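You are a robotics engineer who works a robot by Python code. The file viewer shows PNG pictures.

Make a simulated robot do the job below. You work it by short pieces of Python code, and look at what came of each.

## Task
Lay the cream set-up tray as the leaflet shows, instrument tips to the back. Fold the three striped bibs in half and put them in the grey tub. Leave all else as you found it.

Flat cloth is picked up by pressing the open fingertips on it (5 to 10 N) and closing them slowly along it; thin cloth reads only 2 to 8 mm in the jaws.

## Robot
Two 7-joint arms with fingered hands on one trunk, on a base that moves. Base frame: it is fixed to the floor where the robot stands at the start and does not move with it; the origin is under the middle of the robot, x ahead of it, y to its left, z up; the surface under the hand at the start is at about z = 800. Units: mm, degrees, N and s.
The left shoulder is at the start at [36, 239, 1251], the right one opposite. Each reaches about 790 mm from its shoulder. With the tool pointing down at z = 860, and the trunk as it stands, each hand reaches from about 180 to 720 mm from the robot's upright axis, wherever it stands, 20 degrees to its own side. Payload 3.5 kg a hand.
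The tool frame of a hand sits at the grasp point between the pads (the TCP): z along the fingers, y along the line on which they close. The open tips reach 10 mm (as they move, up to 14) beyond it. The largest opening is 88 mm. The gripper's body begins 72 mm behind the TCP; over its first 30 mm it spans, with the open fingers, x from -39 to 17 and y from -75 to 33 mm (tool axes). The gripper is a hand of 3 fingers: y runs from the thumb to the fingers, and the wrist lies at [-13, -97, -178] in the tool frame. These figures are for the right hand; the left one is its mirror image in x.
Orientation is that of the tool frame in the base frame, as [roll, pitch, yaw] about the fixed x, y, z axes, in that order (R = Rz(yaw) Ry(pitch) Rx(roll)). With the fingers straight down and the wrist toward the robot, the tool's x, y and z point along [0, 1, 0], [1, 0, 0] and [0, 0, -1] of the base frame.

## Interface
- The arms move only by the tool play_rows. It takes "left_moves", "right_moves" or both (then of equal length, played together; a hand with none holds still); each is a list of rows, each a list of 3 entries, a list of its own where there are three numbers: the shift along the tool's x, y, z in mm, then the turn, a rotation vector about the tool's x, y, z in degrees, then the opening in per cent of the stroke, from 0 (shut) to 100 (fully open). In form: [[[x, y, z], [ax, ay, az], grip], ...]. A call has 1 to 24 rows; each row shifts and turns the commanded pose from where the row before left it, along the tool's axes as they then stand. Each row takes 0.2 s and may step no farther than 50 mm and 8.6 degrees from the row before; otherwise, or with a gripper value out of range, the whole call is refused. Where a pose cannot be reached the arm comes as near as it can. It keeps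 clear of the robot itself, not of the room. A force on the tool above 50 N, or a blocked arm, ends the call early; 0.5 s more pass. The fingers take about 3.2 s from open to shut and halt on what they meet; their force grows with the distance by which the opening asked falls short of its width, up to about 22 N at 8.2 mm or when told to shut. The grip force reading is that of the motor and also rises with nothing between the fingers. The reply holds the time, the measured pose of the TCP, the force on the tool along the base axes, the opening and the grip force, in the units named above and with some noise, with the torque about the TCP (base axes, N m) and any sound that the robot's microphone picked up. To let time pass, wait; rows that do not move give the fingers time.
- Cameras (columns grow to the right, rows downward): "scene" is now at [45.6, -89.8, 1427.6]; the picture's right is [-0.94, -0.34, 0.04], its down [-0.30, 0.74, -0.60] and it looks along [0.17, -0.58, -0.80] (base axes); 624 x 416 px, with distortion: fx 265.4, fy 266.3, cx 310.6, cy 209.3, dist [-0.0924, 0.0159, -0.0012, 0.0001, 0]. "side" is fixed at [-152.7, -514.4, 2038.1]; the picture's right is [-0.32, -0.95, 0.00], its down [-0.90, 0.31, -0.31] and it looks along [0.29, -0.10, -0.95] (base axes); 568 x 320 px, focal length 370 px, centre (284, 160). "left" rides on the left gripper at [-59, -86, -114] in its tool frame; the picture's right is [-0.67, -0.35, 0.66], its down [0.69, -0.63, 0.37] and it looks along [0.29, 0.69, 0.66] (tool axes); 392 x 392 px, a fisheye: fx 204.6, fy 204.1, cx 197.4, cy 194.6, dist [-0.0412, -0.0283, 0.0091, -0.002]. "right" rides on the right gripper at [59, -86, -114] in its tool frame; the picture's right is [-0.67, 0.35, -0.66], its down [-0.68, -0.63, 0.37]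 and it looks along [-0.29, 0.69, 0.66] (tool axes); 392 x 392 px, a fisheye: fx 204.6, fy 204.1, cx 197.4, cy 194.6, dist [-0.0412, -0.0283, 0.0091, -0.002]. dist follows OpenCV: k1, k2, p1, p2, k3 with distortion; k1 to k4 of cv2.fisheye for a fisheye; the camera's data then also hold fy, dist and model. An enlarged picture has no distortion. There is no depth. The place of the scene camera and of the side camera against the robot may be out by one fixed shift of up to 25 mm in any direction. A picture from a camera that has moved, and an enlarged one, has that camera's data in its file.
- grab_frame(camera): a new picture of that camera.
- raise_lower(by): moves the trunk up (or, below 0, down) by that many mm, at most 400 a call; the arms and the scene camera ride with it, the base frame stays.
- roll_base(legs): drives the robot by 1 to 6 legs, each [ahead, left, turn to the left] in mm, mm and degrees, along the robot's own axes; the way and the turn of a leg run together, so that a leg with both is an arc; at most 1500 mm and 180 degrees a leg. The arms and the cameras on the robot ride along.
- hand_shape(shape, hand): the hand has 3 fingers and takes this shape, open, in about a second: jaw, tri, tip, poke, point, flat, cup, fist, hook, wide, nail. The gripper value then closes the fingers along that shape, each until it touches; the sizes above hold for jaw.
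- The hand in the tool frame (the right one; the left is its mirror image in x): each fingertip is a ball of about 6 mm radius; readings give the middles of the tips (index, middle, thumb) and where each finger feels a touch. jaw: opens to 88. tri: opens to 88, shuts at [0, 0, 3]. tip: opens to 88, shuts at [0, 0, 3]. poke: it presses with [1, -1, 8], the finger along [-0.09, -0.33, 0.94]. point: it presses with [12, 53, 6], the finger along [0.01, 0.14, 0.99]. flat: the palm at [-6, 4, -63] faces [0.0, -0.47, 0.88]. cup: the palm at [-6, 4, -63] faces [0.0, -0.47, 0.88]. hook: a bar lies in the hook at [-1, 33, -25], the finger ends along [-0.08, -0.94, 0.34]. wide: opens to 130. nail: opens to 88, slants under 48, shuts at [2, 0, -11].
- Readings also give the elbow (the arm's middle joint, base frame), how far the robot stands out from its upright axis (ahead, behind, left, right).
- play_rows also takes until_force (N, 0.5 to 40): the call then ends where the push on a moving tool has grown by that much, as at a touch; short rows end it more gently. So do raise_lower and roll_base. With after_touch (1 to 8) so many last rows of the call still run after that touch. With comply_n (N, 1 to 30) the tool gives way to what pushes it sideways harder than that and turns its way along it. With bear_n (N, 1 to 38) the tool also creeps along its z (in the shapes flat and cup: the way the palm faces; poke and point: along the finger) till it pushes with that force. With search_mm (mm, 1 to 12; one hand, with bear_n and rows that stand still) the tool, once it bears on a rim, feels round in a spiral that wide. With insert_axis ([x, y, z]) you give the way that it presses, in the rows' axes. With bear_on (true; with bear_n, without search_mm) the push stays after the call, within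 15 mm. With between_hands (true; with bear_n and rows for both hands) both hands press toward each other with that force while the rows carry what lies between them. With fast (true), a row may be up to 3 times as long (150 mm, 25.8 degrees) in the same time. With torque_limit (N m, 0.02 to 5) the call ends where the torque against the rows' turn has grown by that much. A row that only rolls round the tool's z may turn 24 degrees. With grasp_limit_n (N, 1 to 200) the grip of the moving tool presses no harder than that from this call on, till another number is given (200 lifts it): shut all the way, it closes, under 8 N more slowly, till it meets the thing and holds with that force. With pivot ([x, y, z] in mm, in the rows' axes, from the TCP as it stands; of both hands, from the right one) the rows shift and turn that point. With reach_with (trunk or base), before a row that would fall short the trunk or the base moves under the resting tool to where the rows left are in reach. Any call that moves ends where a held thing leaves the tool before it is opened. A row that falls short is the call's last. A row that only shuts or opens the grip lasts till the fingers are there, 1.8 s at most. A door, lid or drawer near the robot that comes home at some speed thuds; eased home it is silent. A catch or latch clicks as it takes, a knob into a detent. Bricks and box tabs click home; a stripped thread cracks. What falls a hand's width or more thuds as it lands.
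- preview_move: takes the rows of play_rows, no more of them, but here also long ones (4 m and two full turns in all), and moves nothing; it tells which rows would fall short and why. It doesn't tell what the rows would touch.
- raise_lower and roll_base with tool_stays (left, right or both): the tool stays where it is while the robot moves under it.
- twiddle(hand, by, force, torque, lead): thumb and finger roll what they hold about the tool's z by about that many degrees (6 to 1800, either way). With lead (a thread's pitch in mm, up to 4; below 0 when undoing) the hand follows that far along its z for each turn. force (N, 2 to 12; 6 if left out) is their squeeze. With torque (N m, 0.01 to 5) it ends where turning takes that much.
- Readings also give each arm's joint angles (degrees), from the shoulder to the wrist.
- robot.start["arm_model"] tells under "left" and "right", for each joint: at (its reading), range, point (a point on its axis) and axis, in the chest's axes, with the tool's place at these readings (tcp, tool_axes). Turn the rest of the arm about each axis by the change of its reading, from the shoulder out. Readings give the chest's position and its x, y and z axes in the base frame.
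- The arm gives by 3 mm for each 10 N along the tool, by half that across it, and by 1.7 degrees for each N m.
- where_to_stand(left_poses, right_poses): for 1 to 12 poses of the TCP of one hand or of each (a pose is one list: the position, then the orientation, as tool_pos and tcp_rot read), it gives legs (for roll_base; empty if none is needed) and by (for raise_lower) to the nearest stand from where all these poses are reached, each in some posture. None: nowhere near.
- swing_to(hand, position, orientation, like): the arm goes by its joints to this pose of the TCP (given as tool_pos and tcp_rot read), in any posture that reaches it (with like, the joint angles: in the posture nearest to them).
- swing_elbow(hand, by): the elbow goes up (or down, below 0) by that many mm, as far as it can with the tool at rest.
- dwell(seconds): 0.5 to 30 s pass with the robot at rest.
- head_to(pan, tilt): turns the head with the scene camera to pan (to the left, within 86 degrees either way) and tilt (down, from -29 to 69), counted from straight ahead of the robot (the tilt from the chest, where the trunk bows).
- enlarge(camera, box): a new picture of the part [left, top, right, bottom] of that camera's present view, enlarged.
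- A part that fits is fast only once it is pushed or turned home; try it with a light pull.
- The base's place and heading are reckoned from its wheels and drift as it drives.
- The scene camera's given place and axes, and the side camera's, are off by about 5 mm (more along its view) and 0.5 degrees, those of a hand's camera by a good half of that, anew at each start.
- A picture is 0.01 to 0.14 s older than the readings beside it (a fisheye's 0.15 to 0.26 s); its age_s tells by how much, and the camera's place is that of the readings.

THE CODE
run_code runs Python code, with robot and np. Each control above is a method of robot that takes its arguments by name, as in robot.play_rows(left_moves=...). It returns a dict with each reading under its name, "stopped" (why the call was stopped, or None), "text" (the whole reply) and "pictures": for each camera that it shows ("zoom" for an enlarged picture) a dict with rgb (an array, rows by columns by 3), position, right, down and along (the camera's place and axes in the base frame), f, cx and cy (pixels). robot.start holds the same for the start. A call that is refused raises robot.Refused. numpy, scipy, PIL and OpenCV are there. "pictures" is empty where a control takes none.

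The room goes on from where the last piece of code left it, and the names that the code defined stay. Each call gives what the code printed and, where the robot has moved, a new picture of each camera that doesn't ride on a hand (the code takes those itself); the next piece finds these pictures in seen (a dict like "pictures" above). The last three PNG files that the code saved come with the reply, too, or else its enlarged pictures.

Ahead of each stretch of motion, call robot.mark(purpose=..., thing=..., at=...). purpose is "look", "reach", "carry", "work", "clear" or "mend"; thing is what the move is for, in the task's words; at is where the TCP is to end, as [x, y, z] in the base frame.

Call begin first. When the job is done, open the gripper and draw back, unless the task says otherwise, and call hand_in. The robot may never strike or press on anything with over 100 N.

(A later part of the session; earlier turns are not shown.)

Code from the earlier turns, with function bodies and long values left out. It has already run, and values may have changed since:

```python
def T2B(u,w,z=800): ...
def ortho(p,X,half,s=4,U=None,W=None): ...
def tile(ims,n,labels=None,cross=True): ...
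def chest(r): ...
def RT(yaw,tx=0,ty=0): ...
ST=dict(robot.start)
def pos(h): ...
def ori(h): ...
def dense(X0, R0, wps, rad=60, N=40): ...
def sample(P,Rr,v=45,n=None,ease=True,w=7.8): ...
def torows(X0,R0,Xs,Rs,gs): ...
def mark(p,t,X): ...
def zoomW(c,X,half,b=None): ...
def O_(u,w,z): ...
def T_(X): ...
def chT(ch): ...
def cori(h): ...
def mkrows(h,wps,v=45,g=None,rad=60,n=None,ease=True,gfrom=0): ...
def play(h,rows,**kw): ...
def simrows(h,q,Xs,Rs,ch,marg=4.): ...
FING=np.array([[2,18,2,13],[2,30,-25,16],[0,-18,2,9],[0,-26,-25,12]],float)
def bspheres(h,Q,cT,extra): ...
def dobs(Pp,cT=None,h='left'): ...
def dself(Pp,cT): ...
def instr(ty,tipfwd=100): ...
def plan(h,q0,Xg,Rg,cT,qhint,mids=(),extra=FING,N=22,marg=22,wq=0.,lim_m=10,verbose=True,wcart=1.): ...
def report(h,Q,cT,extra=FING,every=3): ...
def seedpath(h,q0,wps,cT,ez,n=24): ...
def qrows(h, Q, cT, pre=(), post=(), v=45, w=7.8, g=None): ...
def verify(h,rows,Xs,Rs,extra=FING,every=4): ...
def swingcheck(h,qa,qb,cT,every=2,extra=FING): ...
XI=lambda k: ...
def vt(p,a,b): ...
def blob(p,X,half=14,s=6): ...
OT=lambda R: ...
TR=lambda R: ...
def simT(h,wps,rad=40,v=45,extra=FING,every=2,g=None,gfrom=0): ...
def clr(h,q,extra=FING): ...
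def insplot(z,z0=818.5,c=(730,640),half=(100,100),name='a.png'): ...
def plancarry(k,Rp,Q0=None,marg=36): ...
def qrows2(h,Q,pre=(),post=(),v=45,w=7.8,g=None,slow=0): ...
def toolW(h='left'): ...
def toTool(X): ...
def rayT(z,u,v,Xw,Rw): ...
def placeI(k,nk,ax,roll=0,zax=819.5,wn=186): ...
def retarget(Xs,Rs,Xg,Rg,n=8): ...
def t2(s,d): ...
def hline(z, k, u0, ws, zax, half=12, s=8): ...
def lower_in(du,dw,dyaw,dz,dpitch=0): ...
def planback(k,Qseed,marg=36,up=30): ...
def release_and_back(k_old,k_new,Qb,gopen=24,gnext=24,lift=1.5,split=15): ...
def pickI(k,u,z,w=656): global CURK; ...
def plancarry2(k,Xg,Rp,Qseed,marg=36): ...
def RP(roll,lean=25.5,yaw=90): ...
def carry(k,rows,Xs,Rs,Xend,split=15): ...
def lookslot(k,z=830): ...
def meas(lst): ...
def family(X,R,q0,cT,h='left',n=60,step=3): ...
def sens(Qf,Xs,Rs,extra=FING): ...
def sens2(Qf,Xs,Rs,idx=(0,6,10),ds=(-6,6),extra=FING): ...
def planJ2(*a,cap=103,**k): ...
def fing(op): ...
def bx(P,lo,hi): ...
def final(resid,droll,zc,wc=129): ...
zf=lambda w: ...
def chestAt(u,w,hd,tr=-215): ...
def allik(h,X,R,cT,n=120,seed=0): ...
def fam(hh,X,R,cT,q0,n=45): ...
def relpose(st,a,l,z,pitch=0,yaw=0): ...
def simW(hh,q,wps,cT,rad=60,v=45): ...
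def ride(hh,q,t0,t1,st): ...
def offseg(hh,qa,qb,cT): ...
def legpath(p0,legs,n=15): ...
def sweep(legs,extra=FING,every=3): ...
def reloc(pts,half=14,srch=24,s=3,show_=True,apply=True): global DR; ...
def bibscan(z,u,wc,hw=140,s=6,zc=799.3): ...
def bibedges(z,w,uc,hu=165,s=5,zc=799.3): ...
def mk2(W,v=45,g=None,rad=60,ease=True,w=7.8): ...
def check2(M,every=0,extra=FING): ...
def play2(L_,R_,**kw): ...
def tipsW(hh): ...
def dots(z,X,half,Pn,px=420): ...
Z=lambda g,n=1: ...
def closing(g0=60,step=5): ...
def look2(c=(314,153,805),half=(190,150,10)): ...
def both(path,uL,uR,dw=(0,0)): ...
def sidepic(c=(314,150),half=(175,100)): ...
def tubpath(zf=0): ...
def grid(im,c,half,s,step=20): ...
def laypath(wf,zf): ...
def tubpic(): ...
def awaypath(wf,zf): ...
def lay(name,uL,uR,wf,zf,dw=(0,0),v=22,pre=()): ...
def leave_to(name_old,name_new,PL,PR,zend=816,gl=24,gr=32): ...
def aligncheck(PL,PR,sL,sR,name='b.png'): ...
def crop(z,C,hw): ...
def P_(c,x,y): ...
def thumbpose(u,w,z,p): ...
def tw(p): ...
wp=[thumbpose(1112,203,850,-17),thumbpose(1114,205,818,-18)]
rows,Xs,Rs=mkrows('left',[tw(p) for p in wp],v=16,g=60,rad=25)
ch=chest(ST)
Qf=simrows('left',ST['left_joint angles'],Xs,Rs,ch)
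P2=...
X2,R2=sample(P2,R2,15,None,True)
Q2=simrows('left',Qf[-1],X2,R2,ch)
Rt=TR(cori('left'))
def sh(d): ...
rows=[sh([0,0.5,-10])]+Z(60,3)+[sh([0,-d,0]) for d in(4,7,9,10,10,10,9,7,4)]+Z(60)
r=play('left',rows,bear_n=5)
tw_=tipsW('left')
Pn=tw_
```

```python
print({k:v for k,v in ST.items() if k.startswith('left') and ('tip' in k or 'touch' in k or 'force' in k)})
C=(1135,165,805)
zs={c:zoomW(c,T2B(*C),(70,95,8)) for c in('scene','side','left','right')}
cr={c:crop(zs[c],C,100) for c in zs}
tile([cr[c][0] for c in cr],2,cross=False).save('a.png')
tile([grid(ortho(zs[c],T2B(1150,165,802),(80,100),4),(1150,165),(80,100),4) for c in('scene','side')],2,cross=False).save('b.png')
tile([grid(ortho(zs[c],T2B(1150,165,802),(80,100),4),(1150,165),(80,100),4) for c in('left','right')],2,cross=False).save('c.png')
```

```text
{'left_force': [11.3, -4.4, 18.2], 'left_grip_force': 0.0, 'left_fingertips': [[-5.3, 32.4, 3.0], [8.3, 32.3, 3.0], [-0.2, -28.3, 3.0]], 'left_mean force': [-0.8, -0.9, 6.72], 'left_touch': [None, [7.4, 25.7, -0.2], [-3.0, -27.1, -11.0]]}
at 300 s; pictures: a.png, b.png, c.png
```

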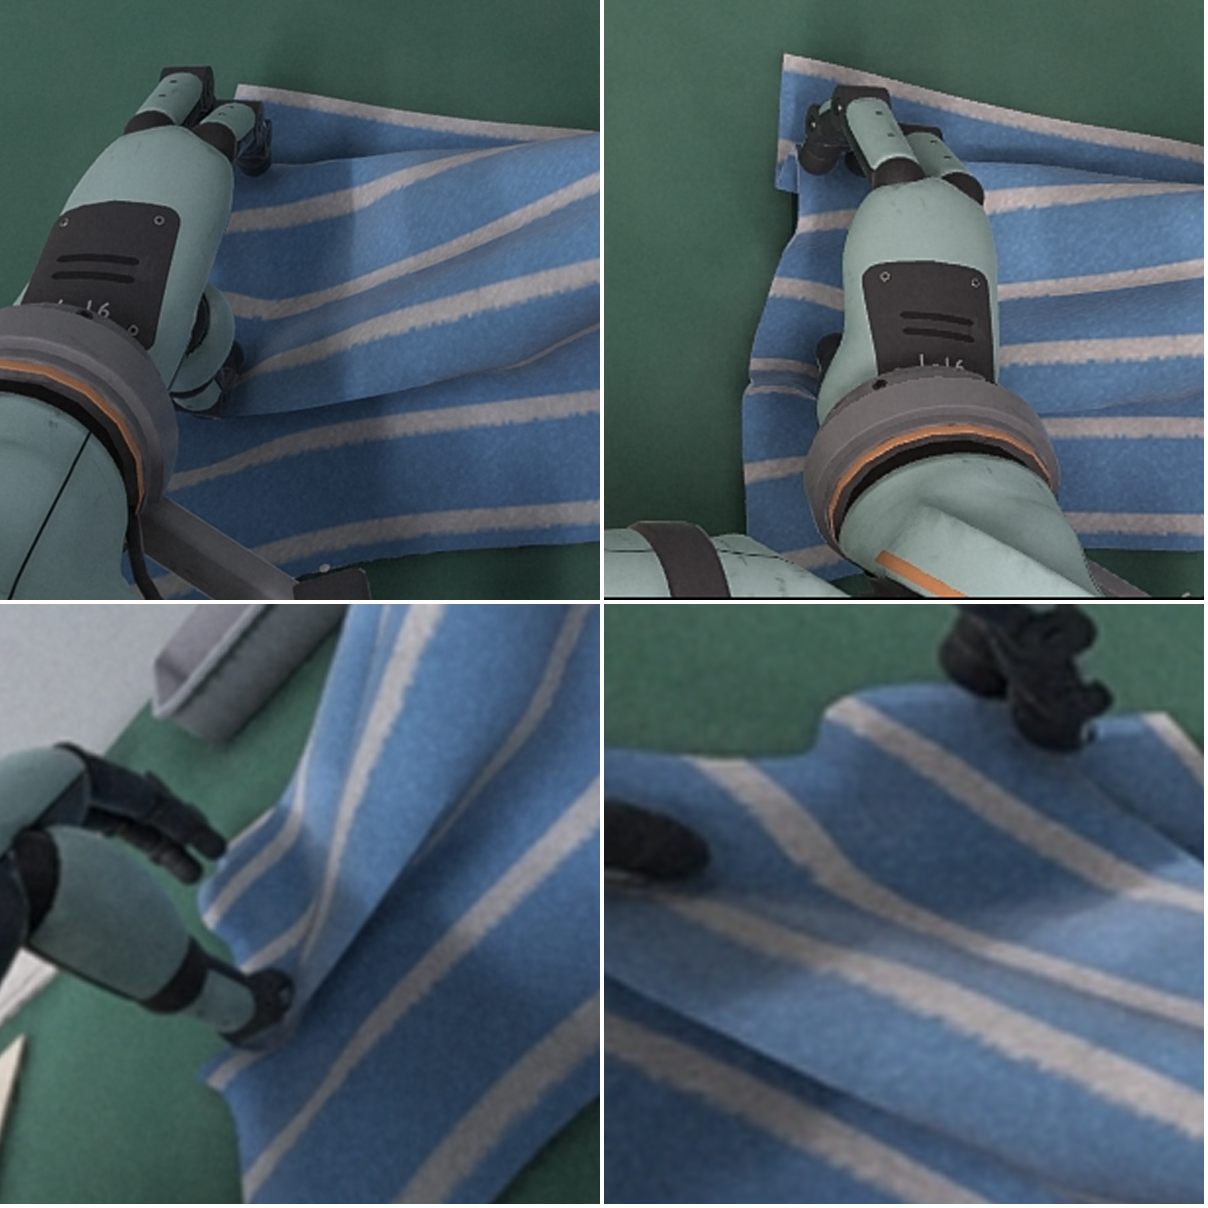

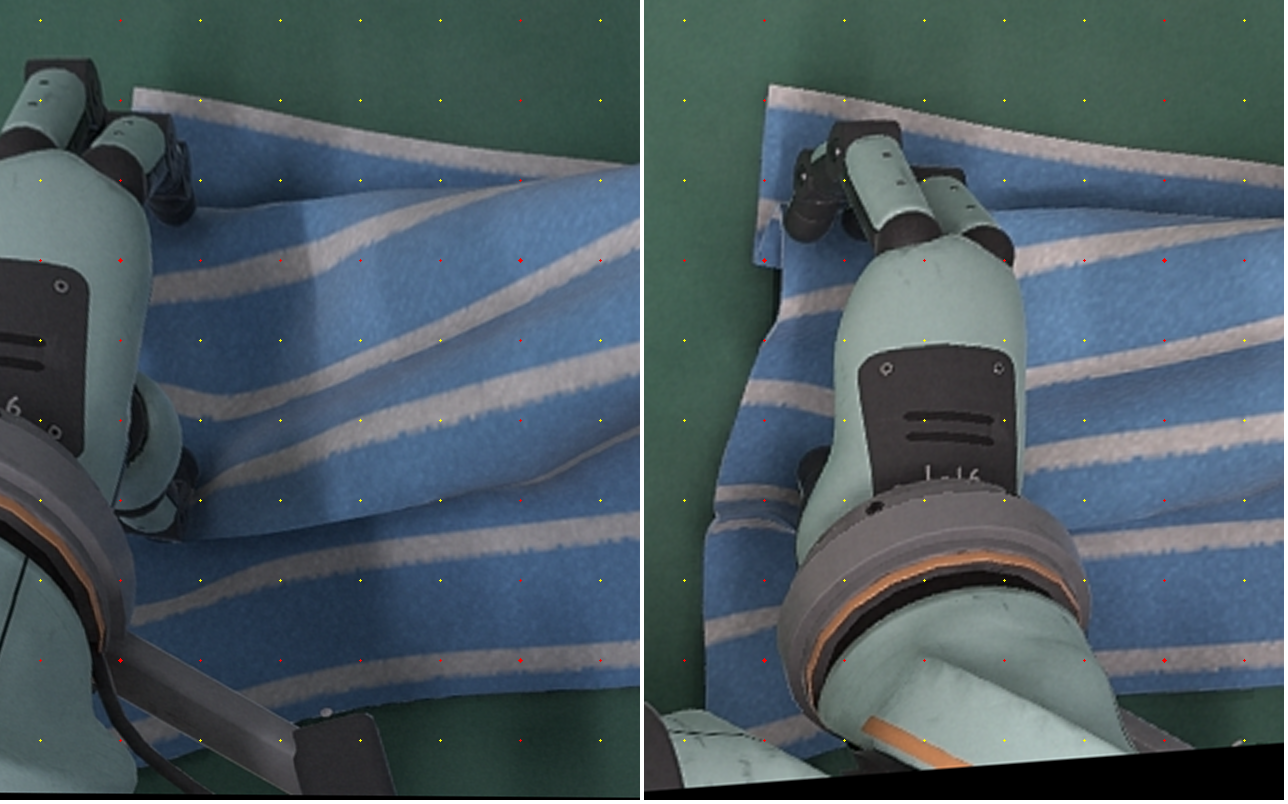

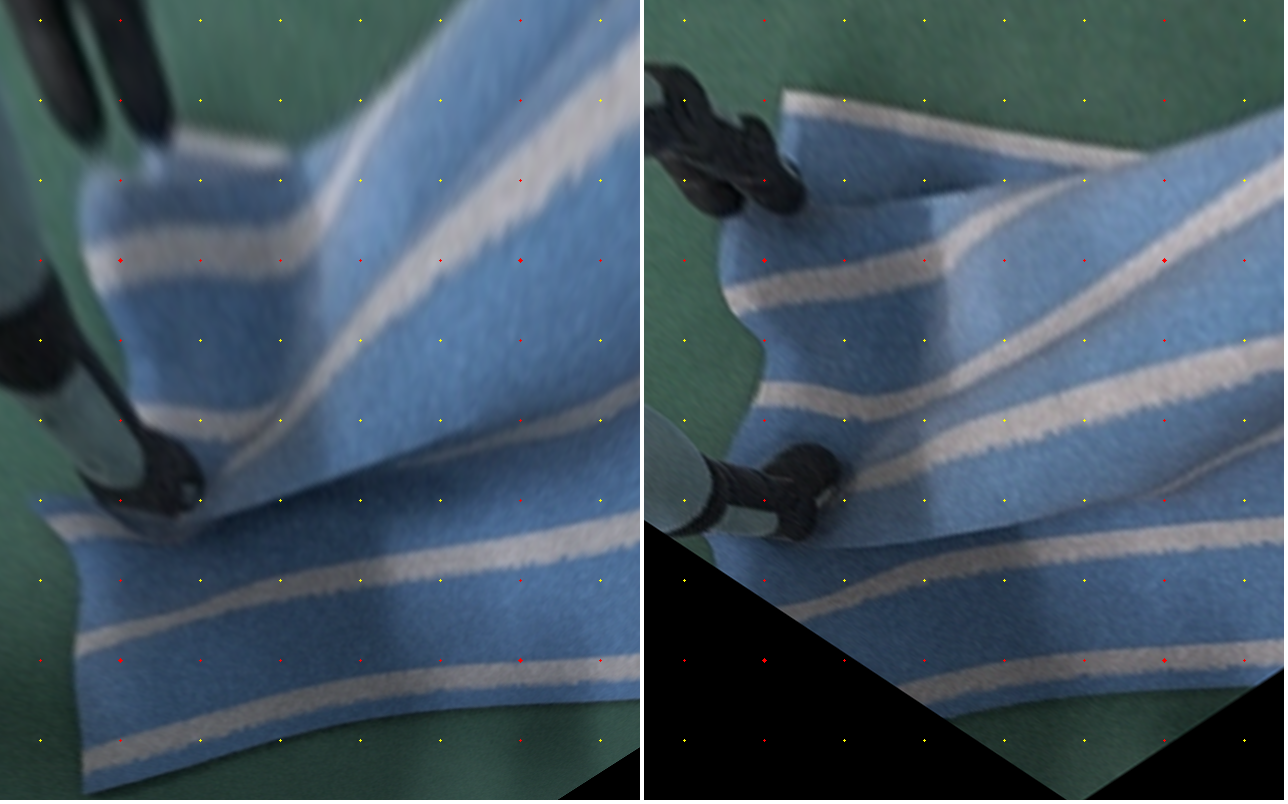

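```python
X=T_(pos('left'))
wp=[(X+[0,3,9],RT(0,-17)),(np.array([1114,173,829]),RT(0,-2))]
rows,Xs,Rs=mkrows('left',[tw(p) for p in wp],v=8,g=40,rad=4)
rows[0][2]=60
print(len(rows))
mark('mend','blue striped bib',O_(1114,170,826))
r=play('left',rows+Z(40))
print(T_(pos('left')),TR(ori('left')).round(3),tipsW('left').round(1),ST['right_finger_gap'])
C=(1135,165,805)
zs={c:zoomW(c,T2B(*C),(70,95,8)) for c in('scene','side','left','right')}
cr={c:crop(zs[c],C,100) for c in zs}
tile([cr[c][0] for c in cr],2,cross=False).save('a.png')
tile([grid(ortho(zs[c],T2B(1150,165,802),(80,100),4),(1150,165),(80,100),4) for c in('scene','side')],2,cross=False).save('b.png')
tile([grid(ortho(zs[c],T2B(1150,165,802),(80,100),4),(1150,165),(80,100),4) for c in('left','right')],2,cross=False).save('c.png')
```

```text
5
left t 301.9 stop None pos [   -0.8 -1058.3   821.4] rot [178.1, 0.2, 66.3] F [-0.8, -0.6, -0.7] gap 35.8 gf 0.2 q [43.8, 54.3, -64.0, 132.7, 47.8, -103.5, 115.9] elbow [-36.0, -723.0, 1010.0] chest [-416.4, -1039.7, 1154.9]
   {"left joints allow a turn about the tool's z of": [70.0, -30.0]}
[1113.67  169.04  820.99] [[-1.   -0.    0.  ]
 [ 0.    1.    0.03]
 [-0.    0.03 -1.  ]] [[1119.3  192.8  819. ]
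 [1104.7  192.   818.2]
 [1113.7  144.9  818.5]] 9.8
at 302 s; pictures: scene, side, a.png, b.png, c.png
```

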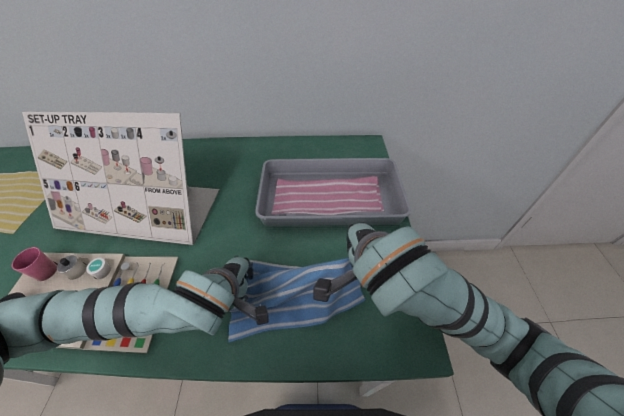

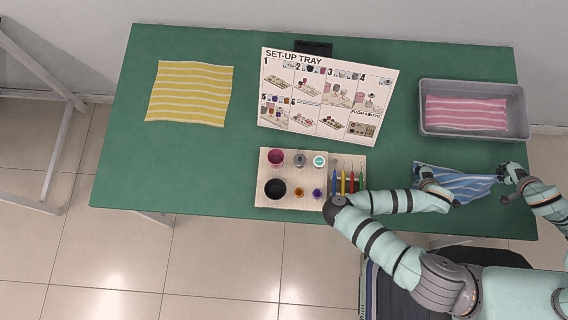

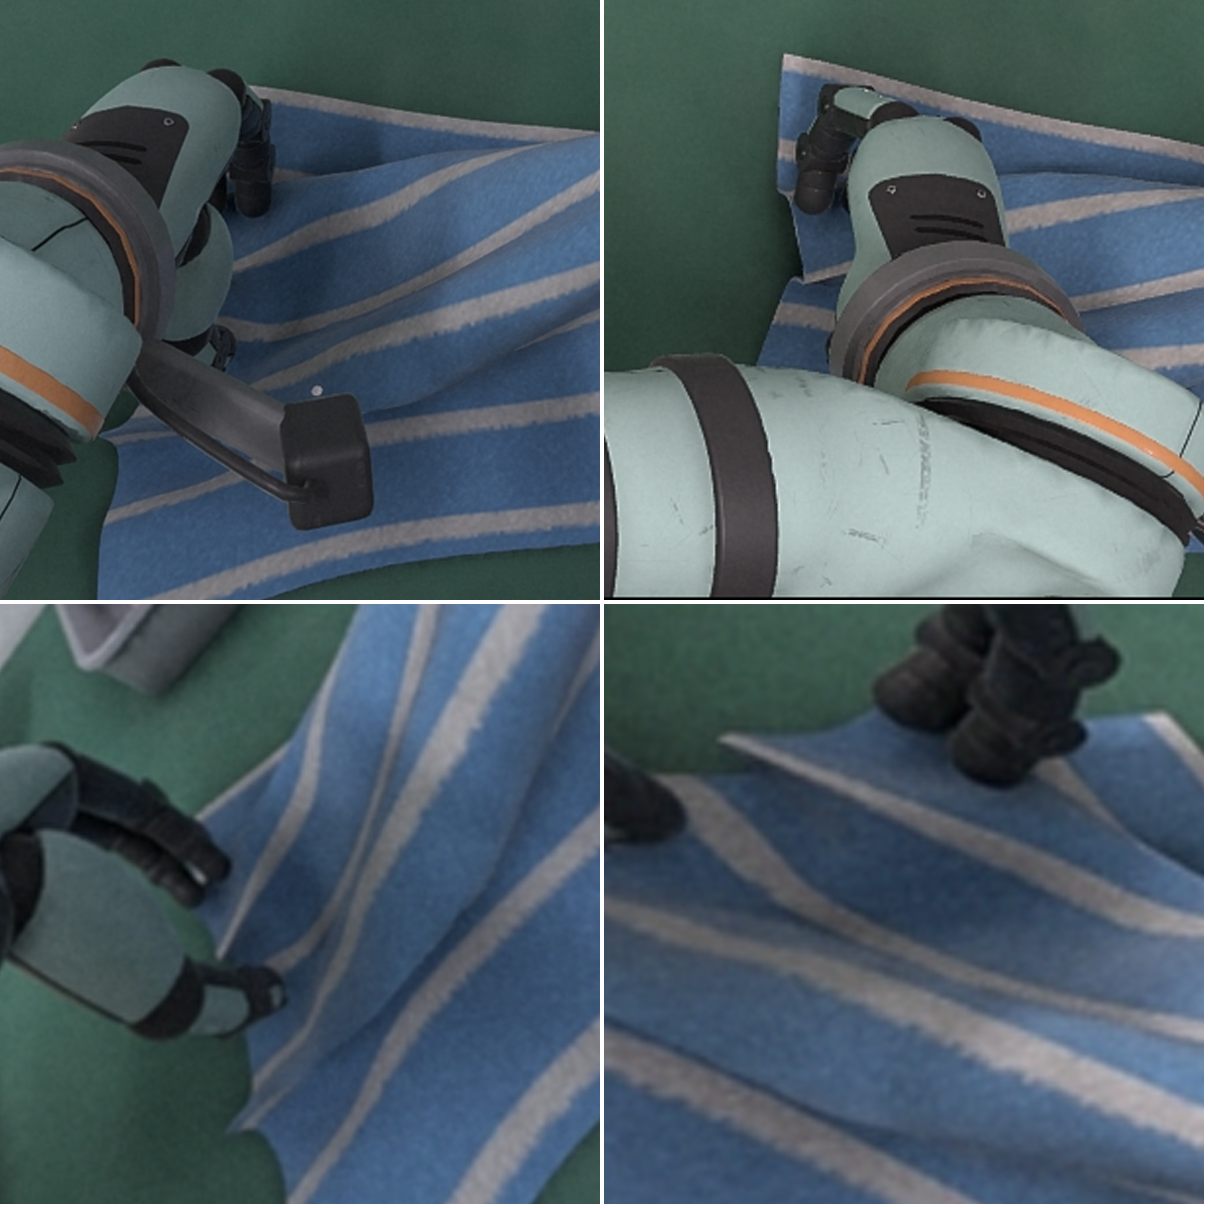

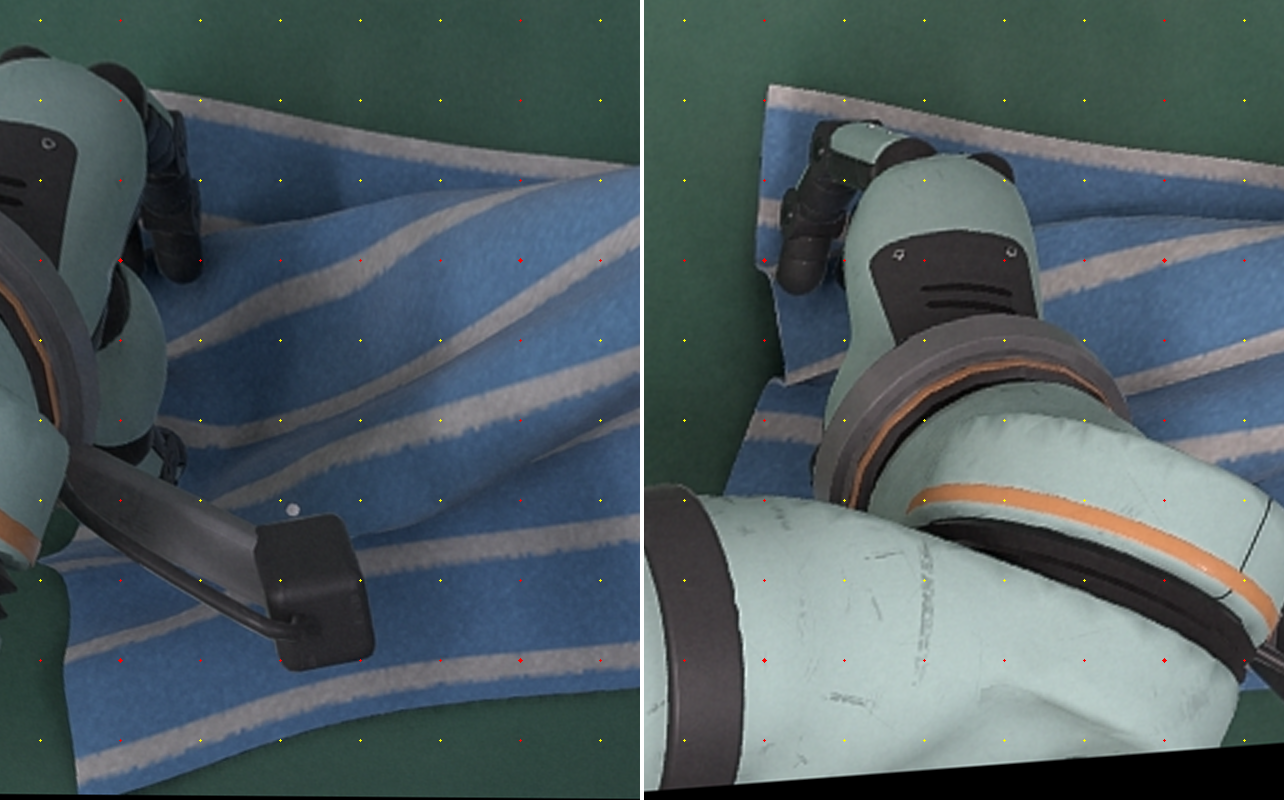

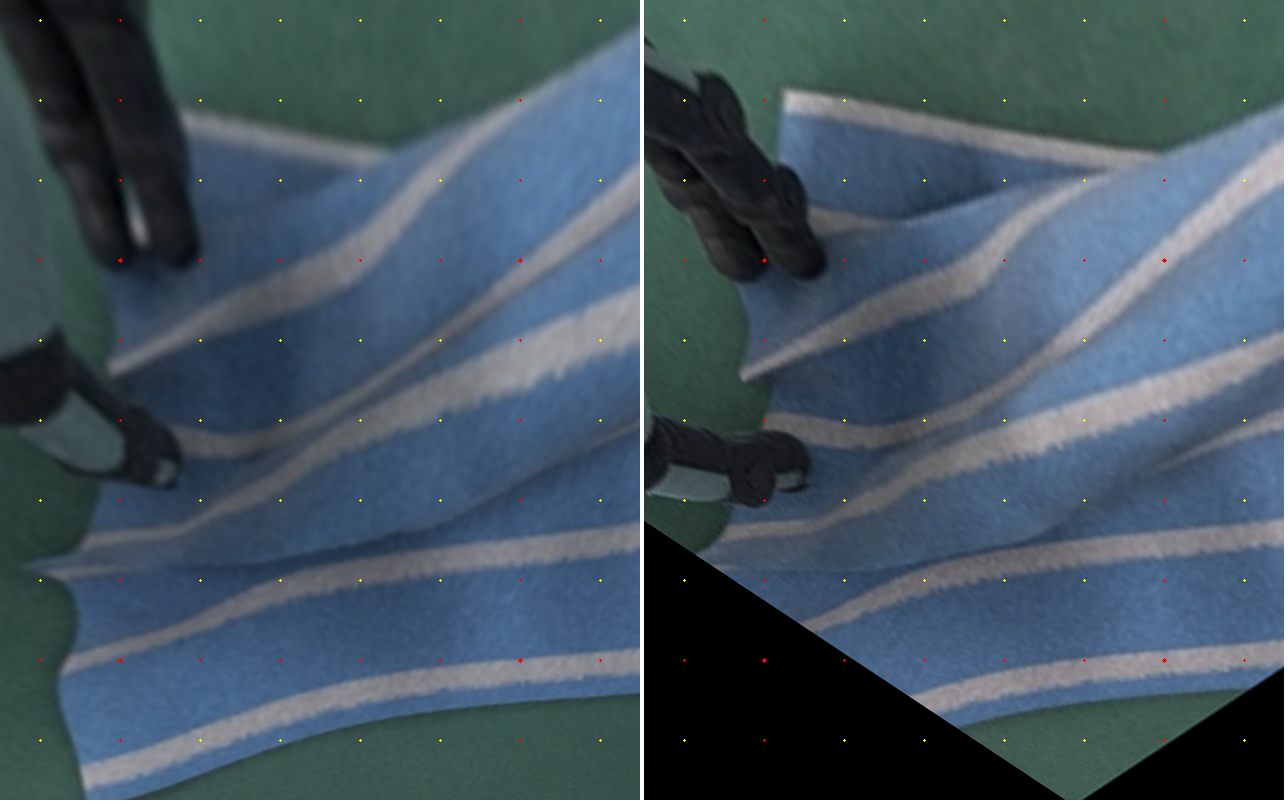

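```python
X=T_(pos('left')); Rt=TR(cori('left'))
def sh(d,g): return [[float(a) for a in Rt.T@np.array(d,float)],[0,0,0],g]
rows=[sh([0,0,6],40),sh([1,-3,5],14),sh([2,-7,0],14),sh([2,-7,0],14),sh([0,-5,-2],14),sh([0,0,-6],14),sh([0,0,-7],14),sh([0,0,-4.5],14),
      sh([0,2,0],22),sh([0,3,0],30),sh([0,3,0],38),sh([0,2,0],40),sh([0,0,0],40)]
mark('mend','blue striped bib',O_(1119,157,812))
r=play('left',rows)
print(T_(pos('left')),tipsW('left').round(1),ST['right_finger_gap'])
C=(1130,157,805)
zs={c:zoomW(c,T2B(*C),(60,75,8)) for c in('scene','side','left','right')}
cr={c:crop(zs[c],C,70) for c in zs}
tile([cr[c][0] for c in cr],2,cross=False).save('a.png')
tile([grid(ortho(zs[c],T2B(1140,160,802),(60,70),5),(1140,160),(60,70),5) for c in('left','right')],2,cross=False).save('c.png')
```

```text
left t 304.7 stop None pos [  -14.6 -1058.3   812.7] rot [178.1, 0.2, 66.3] F [-1.6, -0.6, 0.3] gap 34.2 gf 0.0 q [41.7, 52.6, -65.0, 133.4, 45.6, -105.5, 117.3] elbow [-43.0, -724.0, 998.0] chest [-416.5, -1039.8, 1154.9]
   {"left joints allow a turn about the tool's z of": [70.0, -60.0]}
[1119.22  156.4   812.29] [[1124.8  180.2  810.3]
 [1110.9  181.2  810.2]
 [1119.2  131.5  810. ]] 9.8
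at 305 s; pictures: scene, side, a.png, c.png
```

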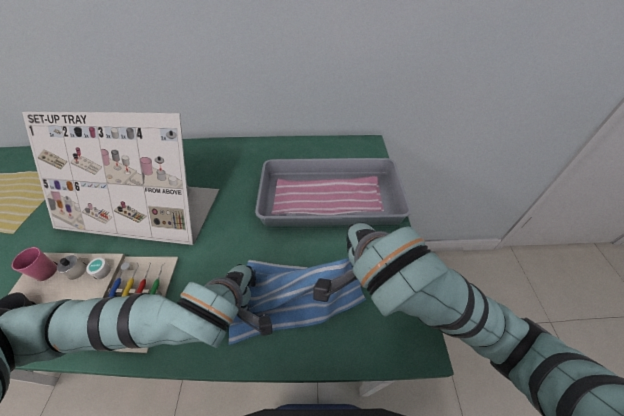

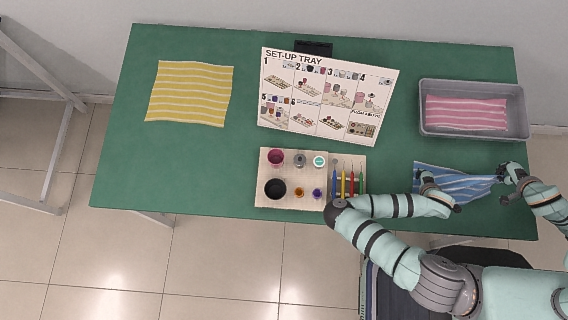

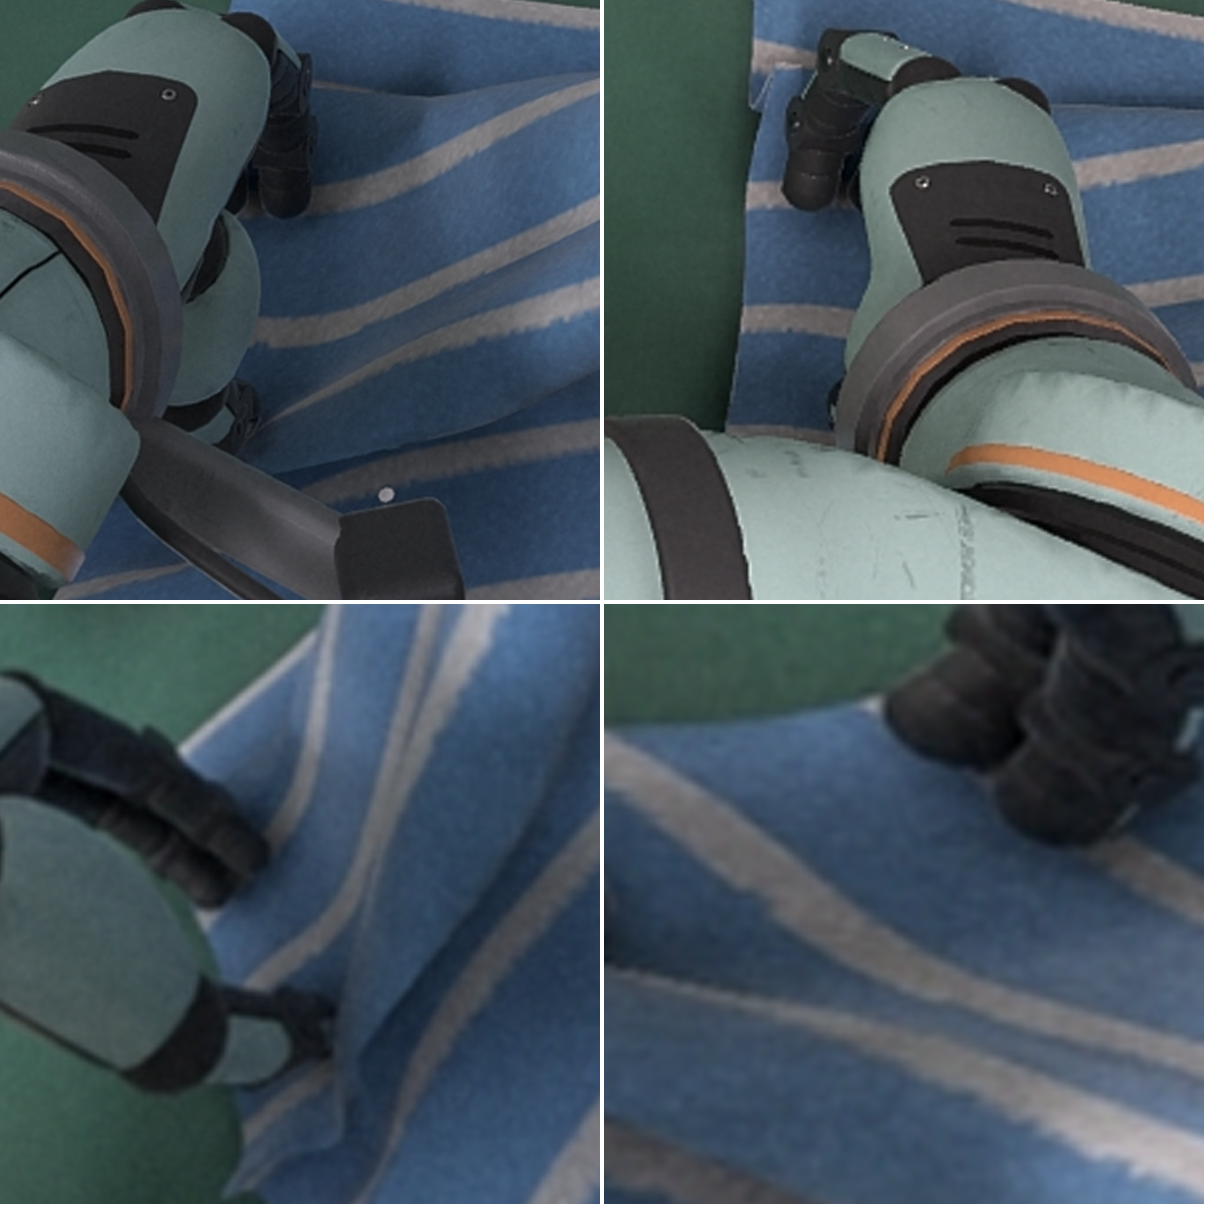

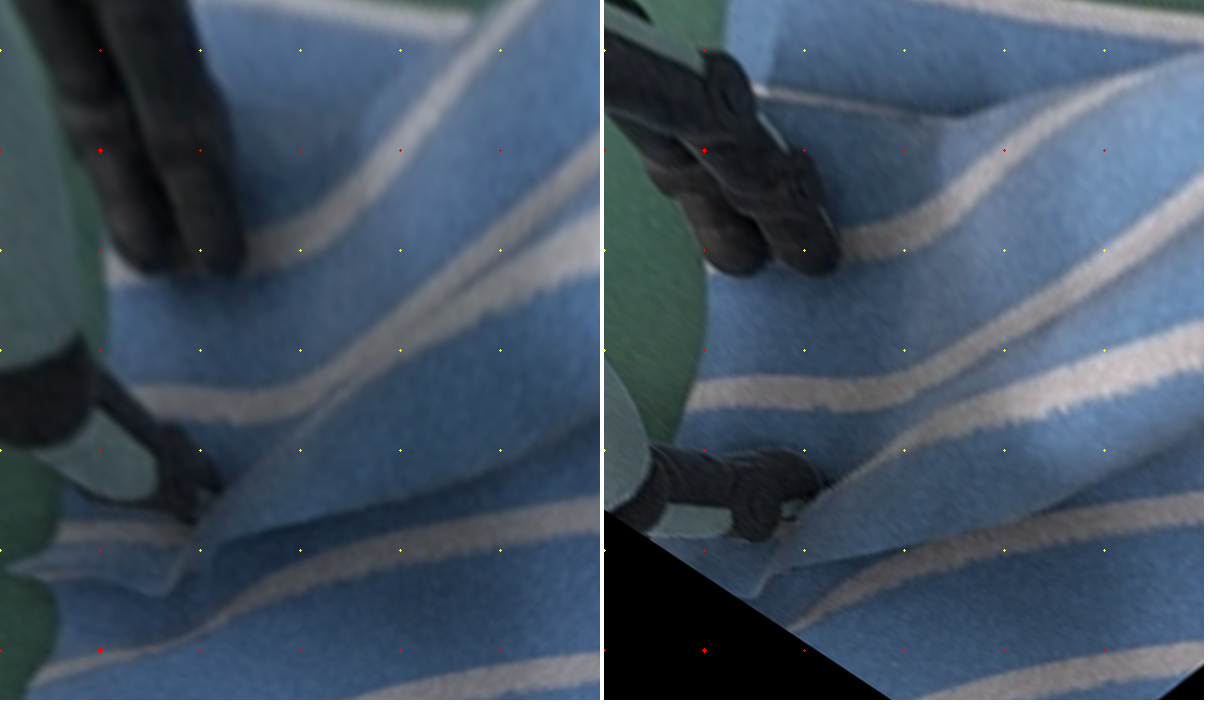

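```python
Rt=TR(cori('left'))
mark('mend','blue striped bib',O_(1119,154,809))
r=play('left',[sh([0,-2,-2],40)]+Z(40,3),bear_n=7)
print(T_(pos('left')),{k:v for k,v in r.items() if k.startswith('left') and ('tip' in k or 'touch' in k or 'force' in k)})
r=play('left',Z(40,1)+closing(40,4),bear_n=7,grasp_limit_n=18)
print(T_(pos('left')),{k:v for k,v in r.items() if k.startswith('left') and ('tip' in k or 'touch' in k or 'force' in k)},ST['right_finger_gap'])
zs={c:zoomW(c,T2B(*C),(60,75,8)) for c in('scene','side','left','right')}
cr={c:crop(zs[c],C,70) for c in zs}
tile([cr[c][0] for c in cr],2,cross=False).save('a.png')
```

```text
left t 305.8 stop None pos [  -16.1 -1057.5   811.2] rot [178.3, 0.2, 66.3] F [-0.4, 0.2, 7.6] gap 33.9 gf 0.0 q [41.5, 52.6, -65.0, 133.3, 45.5, -105.3, 117.1] elbow [-44.0, -723.0, 998.0] chest [-417.2, -1039.6, 1155.0]
   {'left_mean force': [-0.9, 0.05, 9.15], 'right_mean force': [-0.57, 2.3, -0.74], "left joints allow a turn about the tool's z of": [70.0, -40.0]}
[1119.09  154.7   810.79] {'left_force': [-0.4, 0.2, 7.6], 'left_mean force': [-0.9, 0.05, 9.15], 'left_grip_force': 0.0, 'left_fingertips': [[-4.7, 24.5, 3.3], [8.3, 24.7, 2.9], [-0.2, -23.4, 3.1]]}
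left t 310.1 stop None pos [  -15.4 -1057.3   809. ] rot [177.8, 0.2, 66.3] F [0.5, -0.1, 7.0] gap 9.9 gf 18.0 q [41.0, 52.6, -65.2, 133.1, 44.2, -104.9, 117.0] elbow [-45.0, -723.0, 996.0] chest [-416.8, -1039.7, 1155.0]
   {'left_mean force': [0.89, -0.89, 6.34], 'right_mean force': [-0.12, 1.48, -0.62], "left joints allow a turn about the tool's z of": [70.0, -40.0]}
[1118.63  155.26  808.59] {'left_force': [0.5, -0.1, 7.0], 'left_mean force': [0.89, -0.89, 6.34], 'left_grip_force': 18.0, 'left_fingertips': [[-5.3, 8.5, 1.7], [9.6, 11.2, 2.2], [-1.4, -2.3, -0.2]]} 9.8
at 310 s; pictures: scene, side, a.png
```

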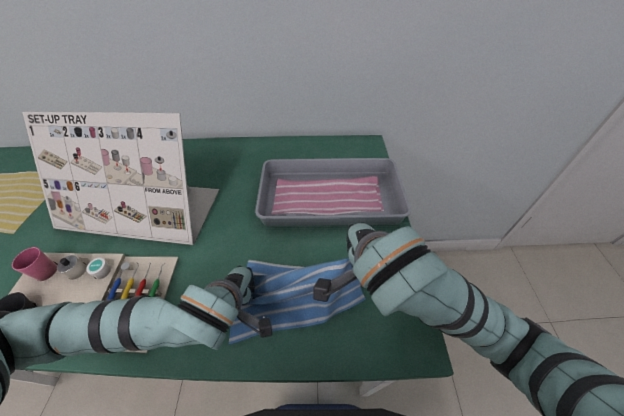

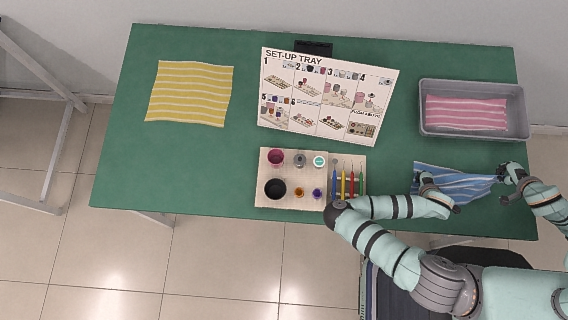

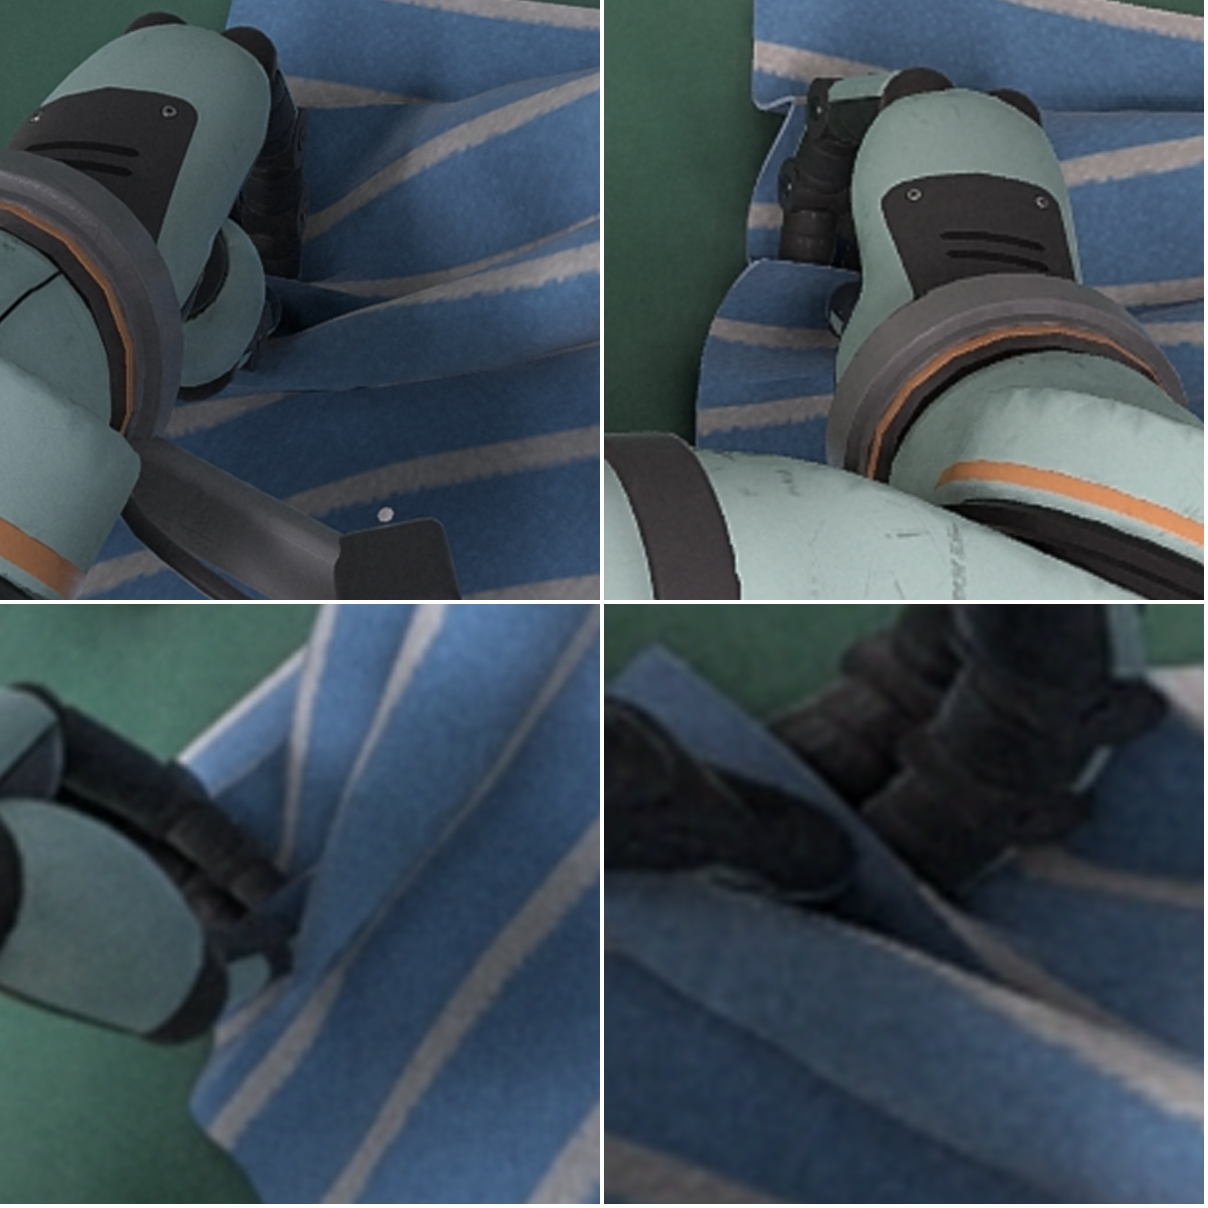

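```python
XL=T_(pos('left')); XR=T_(pos('right')); print(XL,XR)
PLs=[XL+d for d in([0,0,6],[0,0,15],[-1,1,27],[-3,3,42],[-7,5,60],[-14,9,80],[-22,14,99],[-26,21,114])]
PRs=[XR.copy() for _ in range(6)]+[XR+[1,1,1],XR+[7,6,6]]
endL=np.array([1179,262,956.]); endR=np.array([1424,262,956.])
for k in(.14,.32,.52,.72,.88,.97,1.):
    kz=min(1,k*1.5); kk=np.array([k,k,kz])
    PLs.append(PLs[7]+(endL-PLs[7])*kk); PRs.append(PRs[7]+(endR-PRs[7])*kk)
n=len(PLs); pl=np.interp(range(n),[0,7,n-1],[-2.2,-5,-6]); pr=np.interp(range(n),[0,7,n-1],[-4.7,-5,-6])
print(np.linalg.norm(np.array(PLs)-PRs,axis=1).round())
M2={}
for hh,Ps,pp in(('left',PLs,pl),('right',PRs,pr)):
    Xs=[O_(*x) for x in Ps]; Rs=[OT(RT(0,p)) for p in pp]
    M2[hh]=(torows(pos(hh),cori(hh),Xs,Rs,[0]*n),Xs,Rs)
print(np.round(M2['right'][0][0][0],1),np.round(M2['right'][0][0][1],1))
if check2(M2):
    mark('carry','blue striped bib',O_(*endL))
    r=play2(M2['left'][0]+Z(0),M2['right'][0]+Z(0))
    look2((1302,262,890),(190,60,90))
```

```text
[1118.63  155.26  808.59] [1325.53  171.06  922.69]
[234. 230. 226. 222. 221. 224. 230. 240. 241. 242. 243. 244. 244. 245. 245.]
[-0. -0. -0.] [-0.4 -0.   0.4]
left 15 rows, end [  66.   43.  -54.  121.   73. -119.  117.] elbow z min 995
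  min clearance 1 (knot 0, sphere 22), arm 131, self 124, joint margin 1, TCP way 243
right 15 rows, end [  43.   37.  -26.  125.   68. -125.   94.] elbow z min 921
  min clearance 93 (knot 0, sphere 6), arm 93, self 125, joint margin 9, TCP way 140
preview in reach
left T [1180.4  261.6  953.3] F [-2.5, 0.7, -1.4] gap 6.2 gf 17.9 q [  66.   43.  -55.  121.   73. -119.  117.] Ez 1064.0
right T [1424.7  261.9  955.9] F [-0.2, 3.4, -0.9] gap 9.8 gf 15.1 q [  43.   36.  -25.  125.   68. -128.   94.] Ez 967.0
t 314.4 None {}
at 314 s; pictures: scene, side, a.png, b.png, c.png
```

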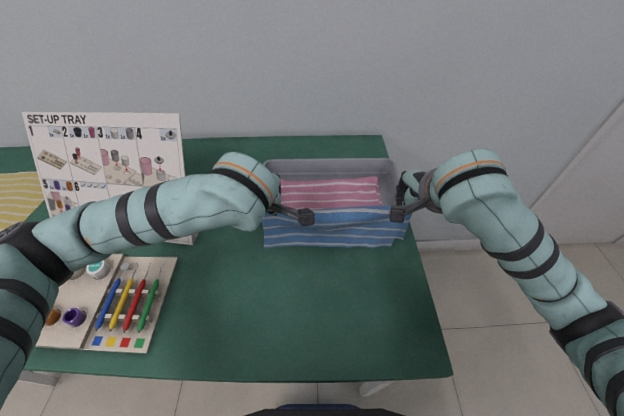

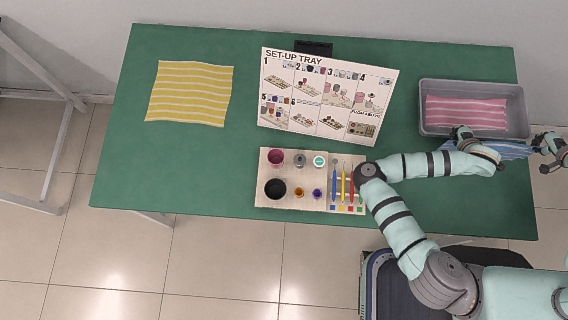

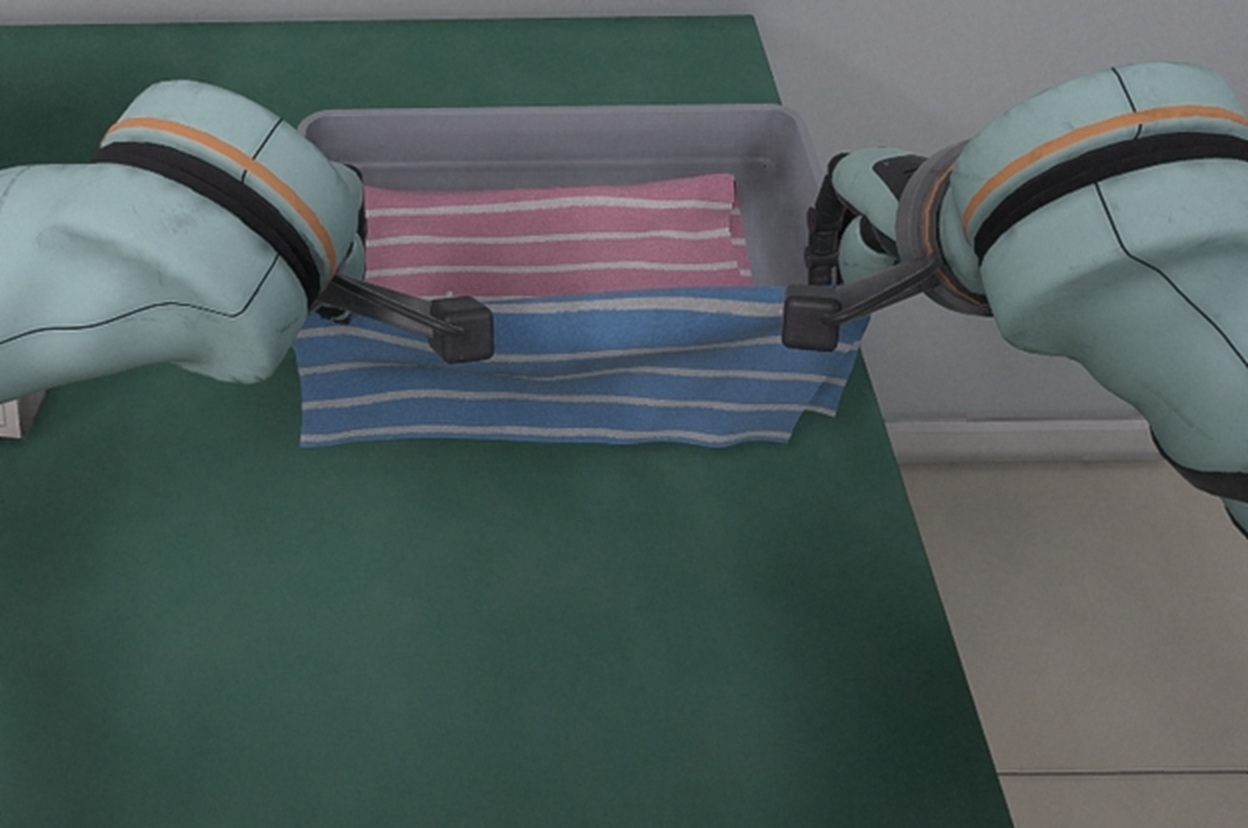

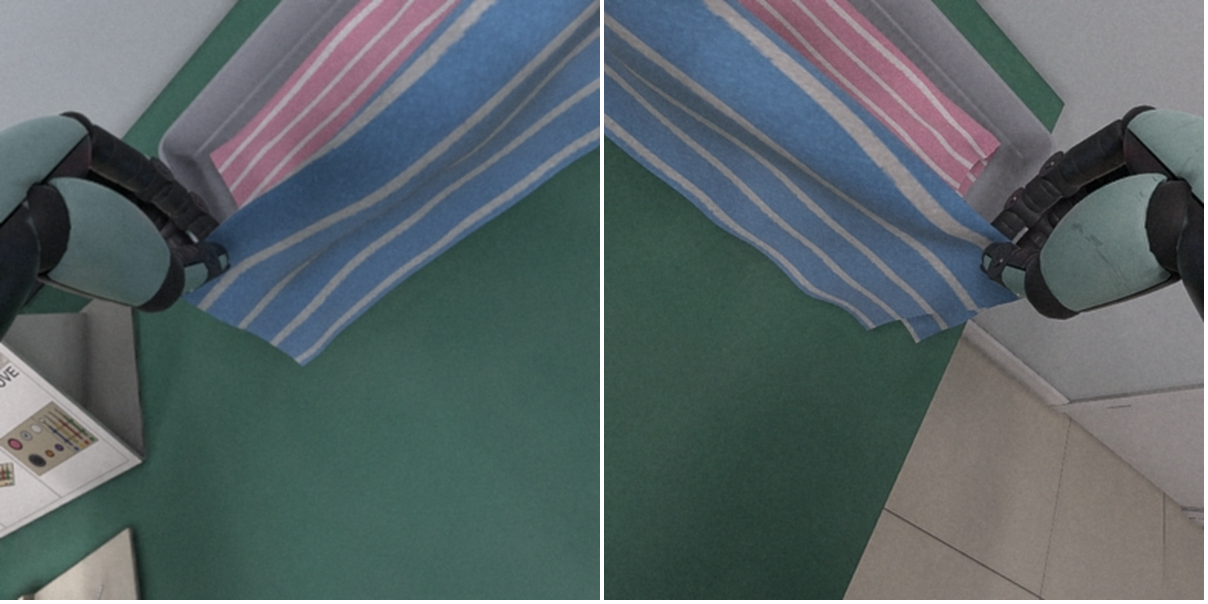

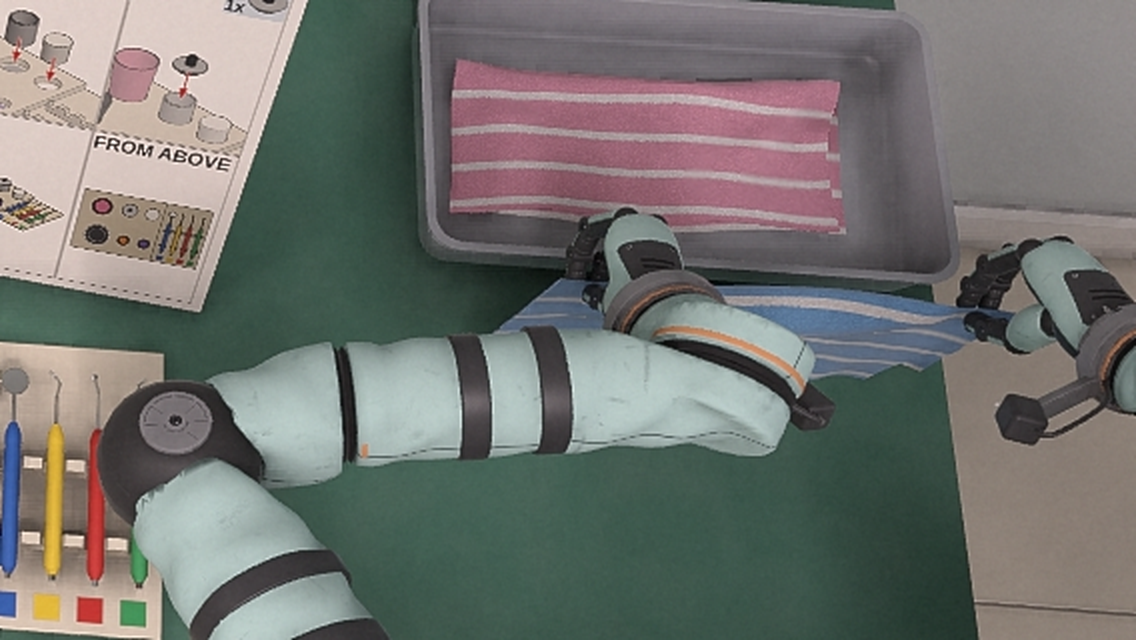

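```python
C=(1435,262,850)
zs={c:zoomW(c,T2B(*C),(45,30,45)) for c in('scene','side','left','right')}
cr={c:crop(zs[c],C,60) for c in zs}
tile([cr[c][0] for c in cr],2,cross=False).save('a.png')
C2=(1165,262,850)
zs2={c:zoomW(c,T2B(*C2),(45,30,45)) for c in('scene','side','left','right')}
cr2={c:crop(zs2[c],C2,60) for c in zs2}
tile([cr2[c][0] for c in cr2],2,cross=False).save('b.png')
```

```text
at 314 s; pictures: a.png, b.png
```

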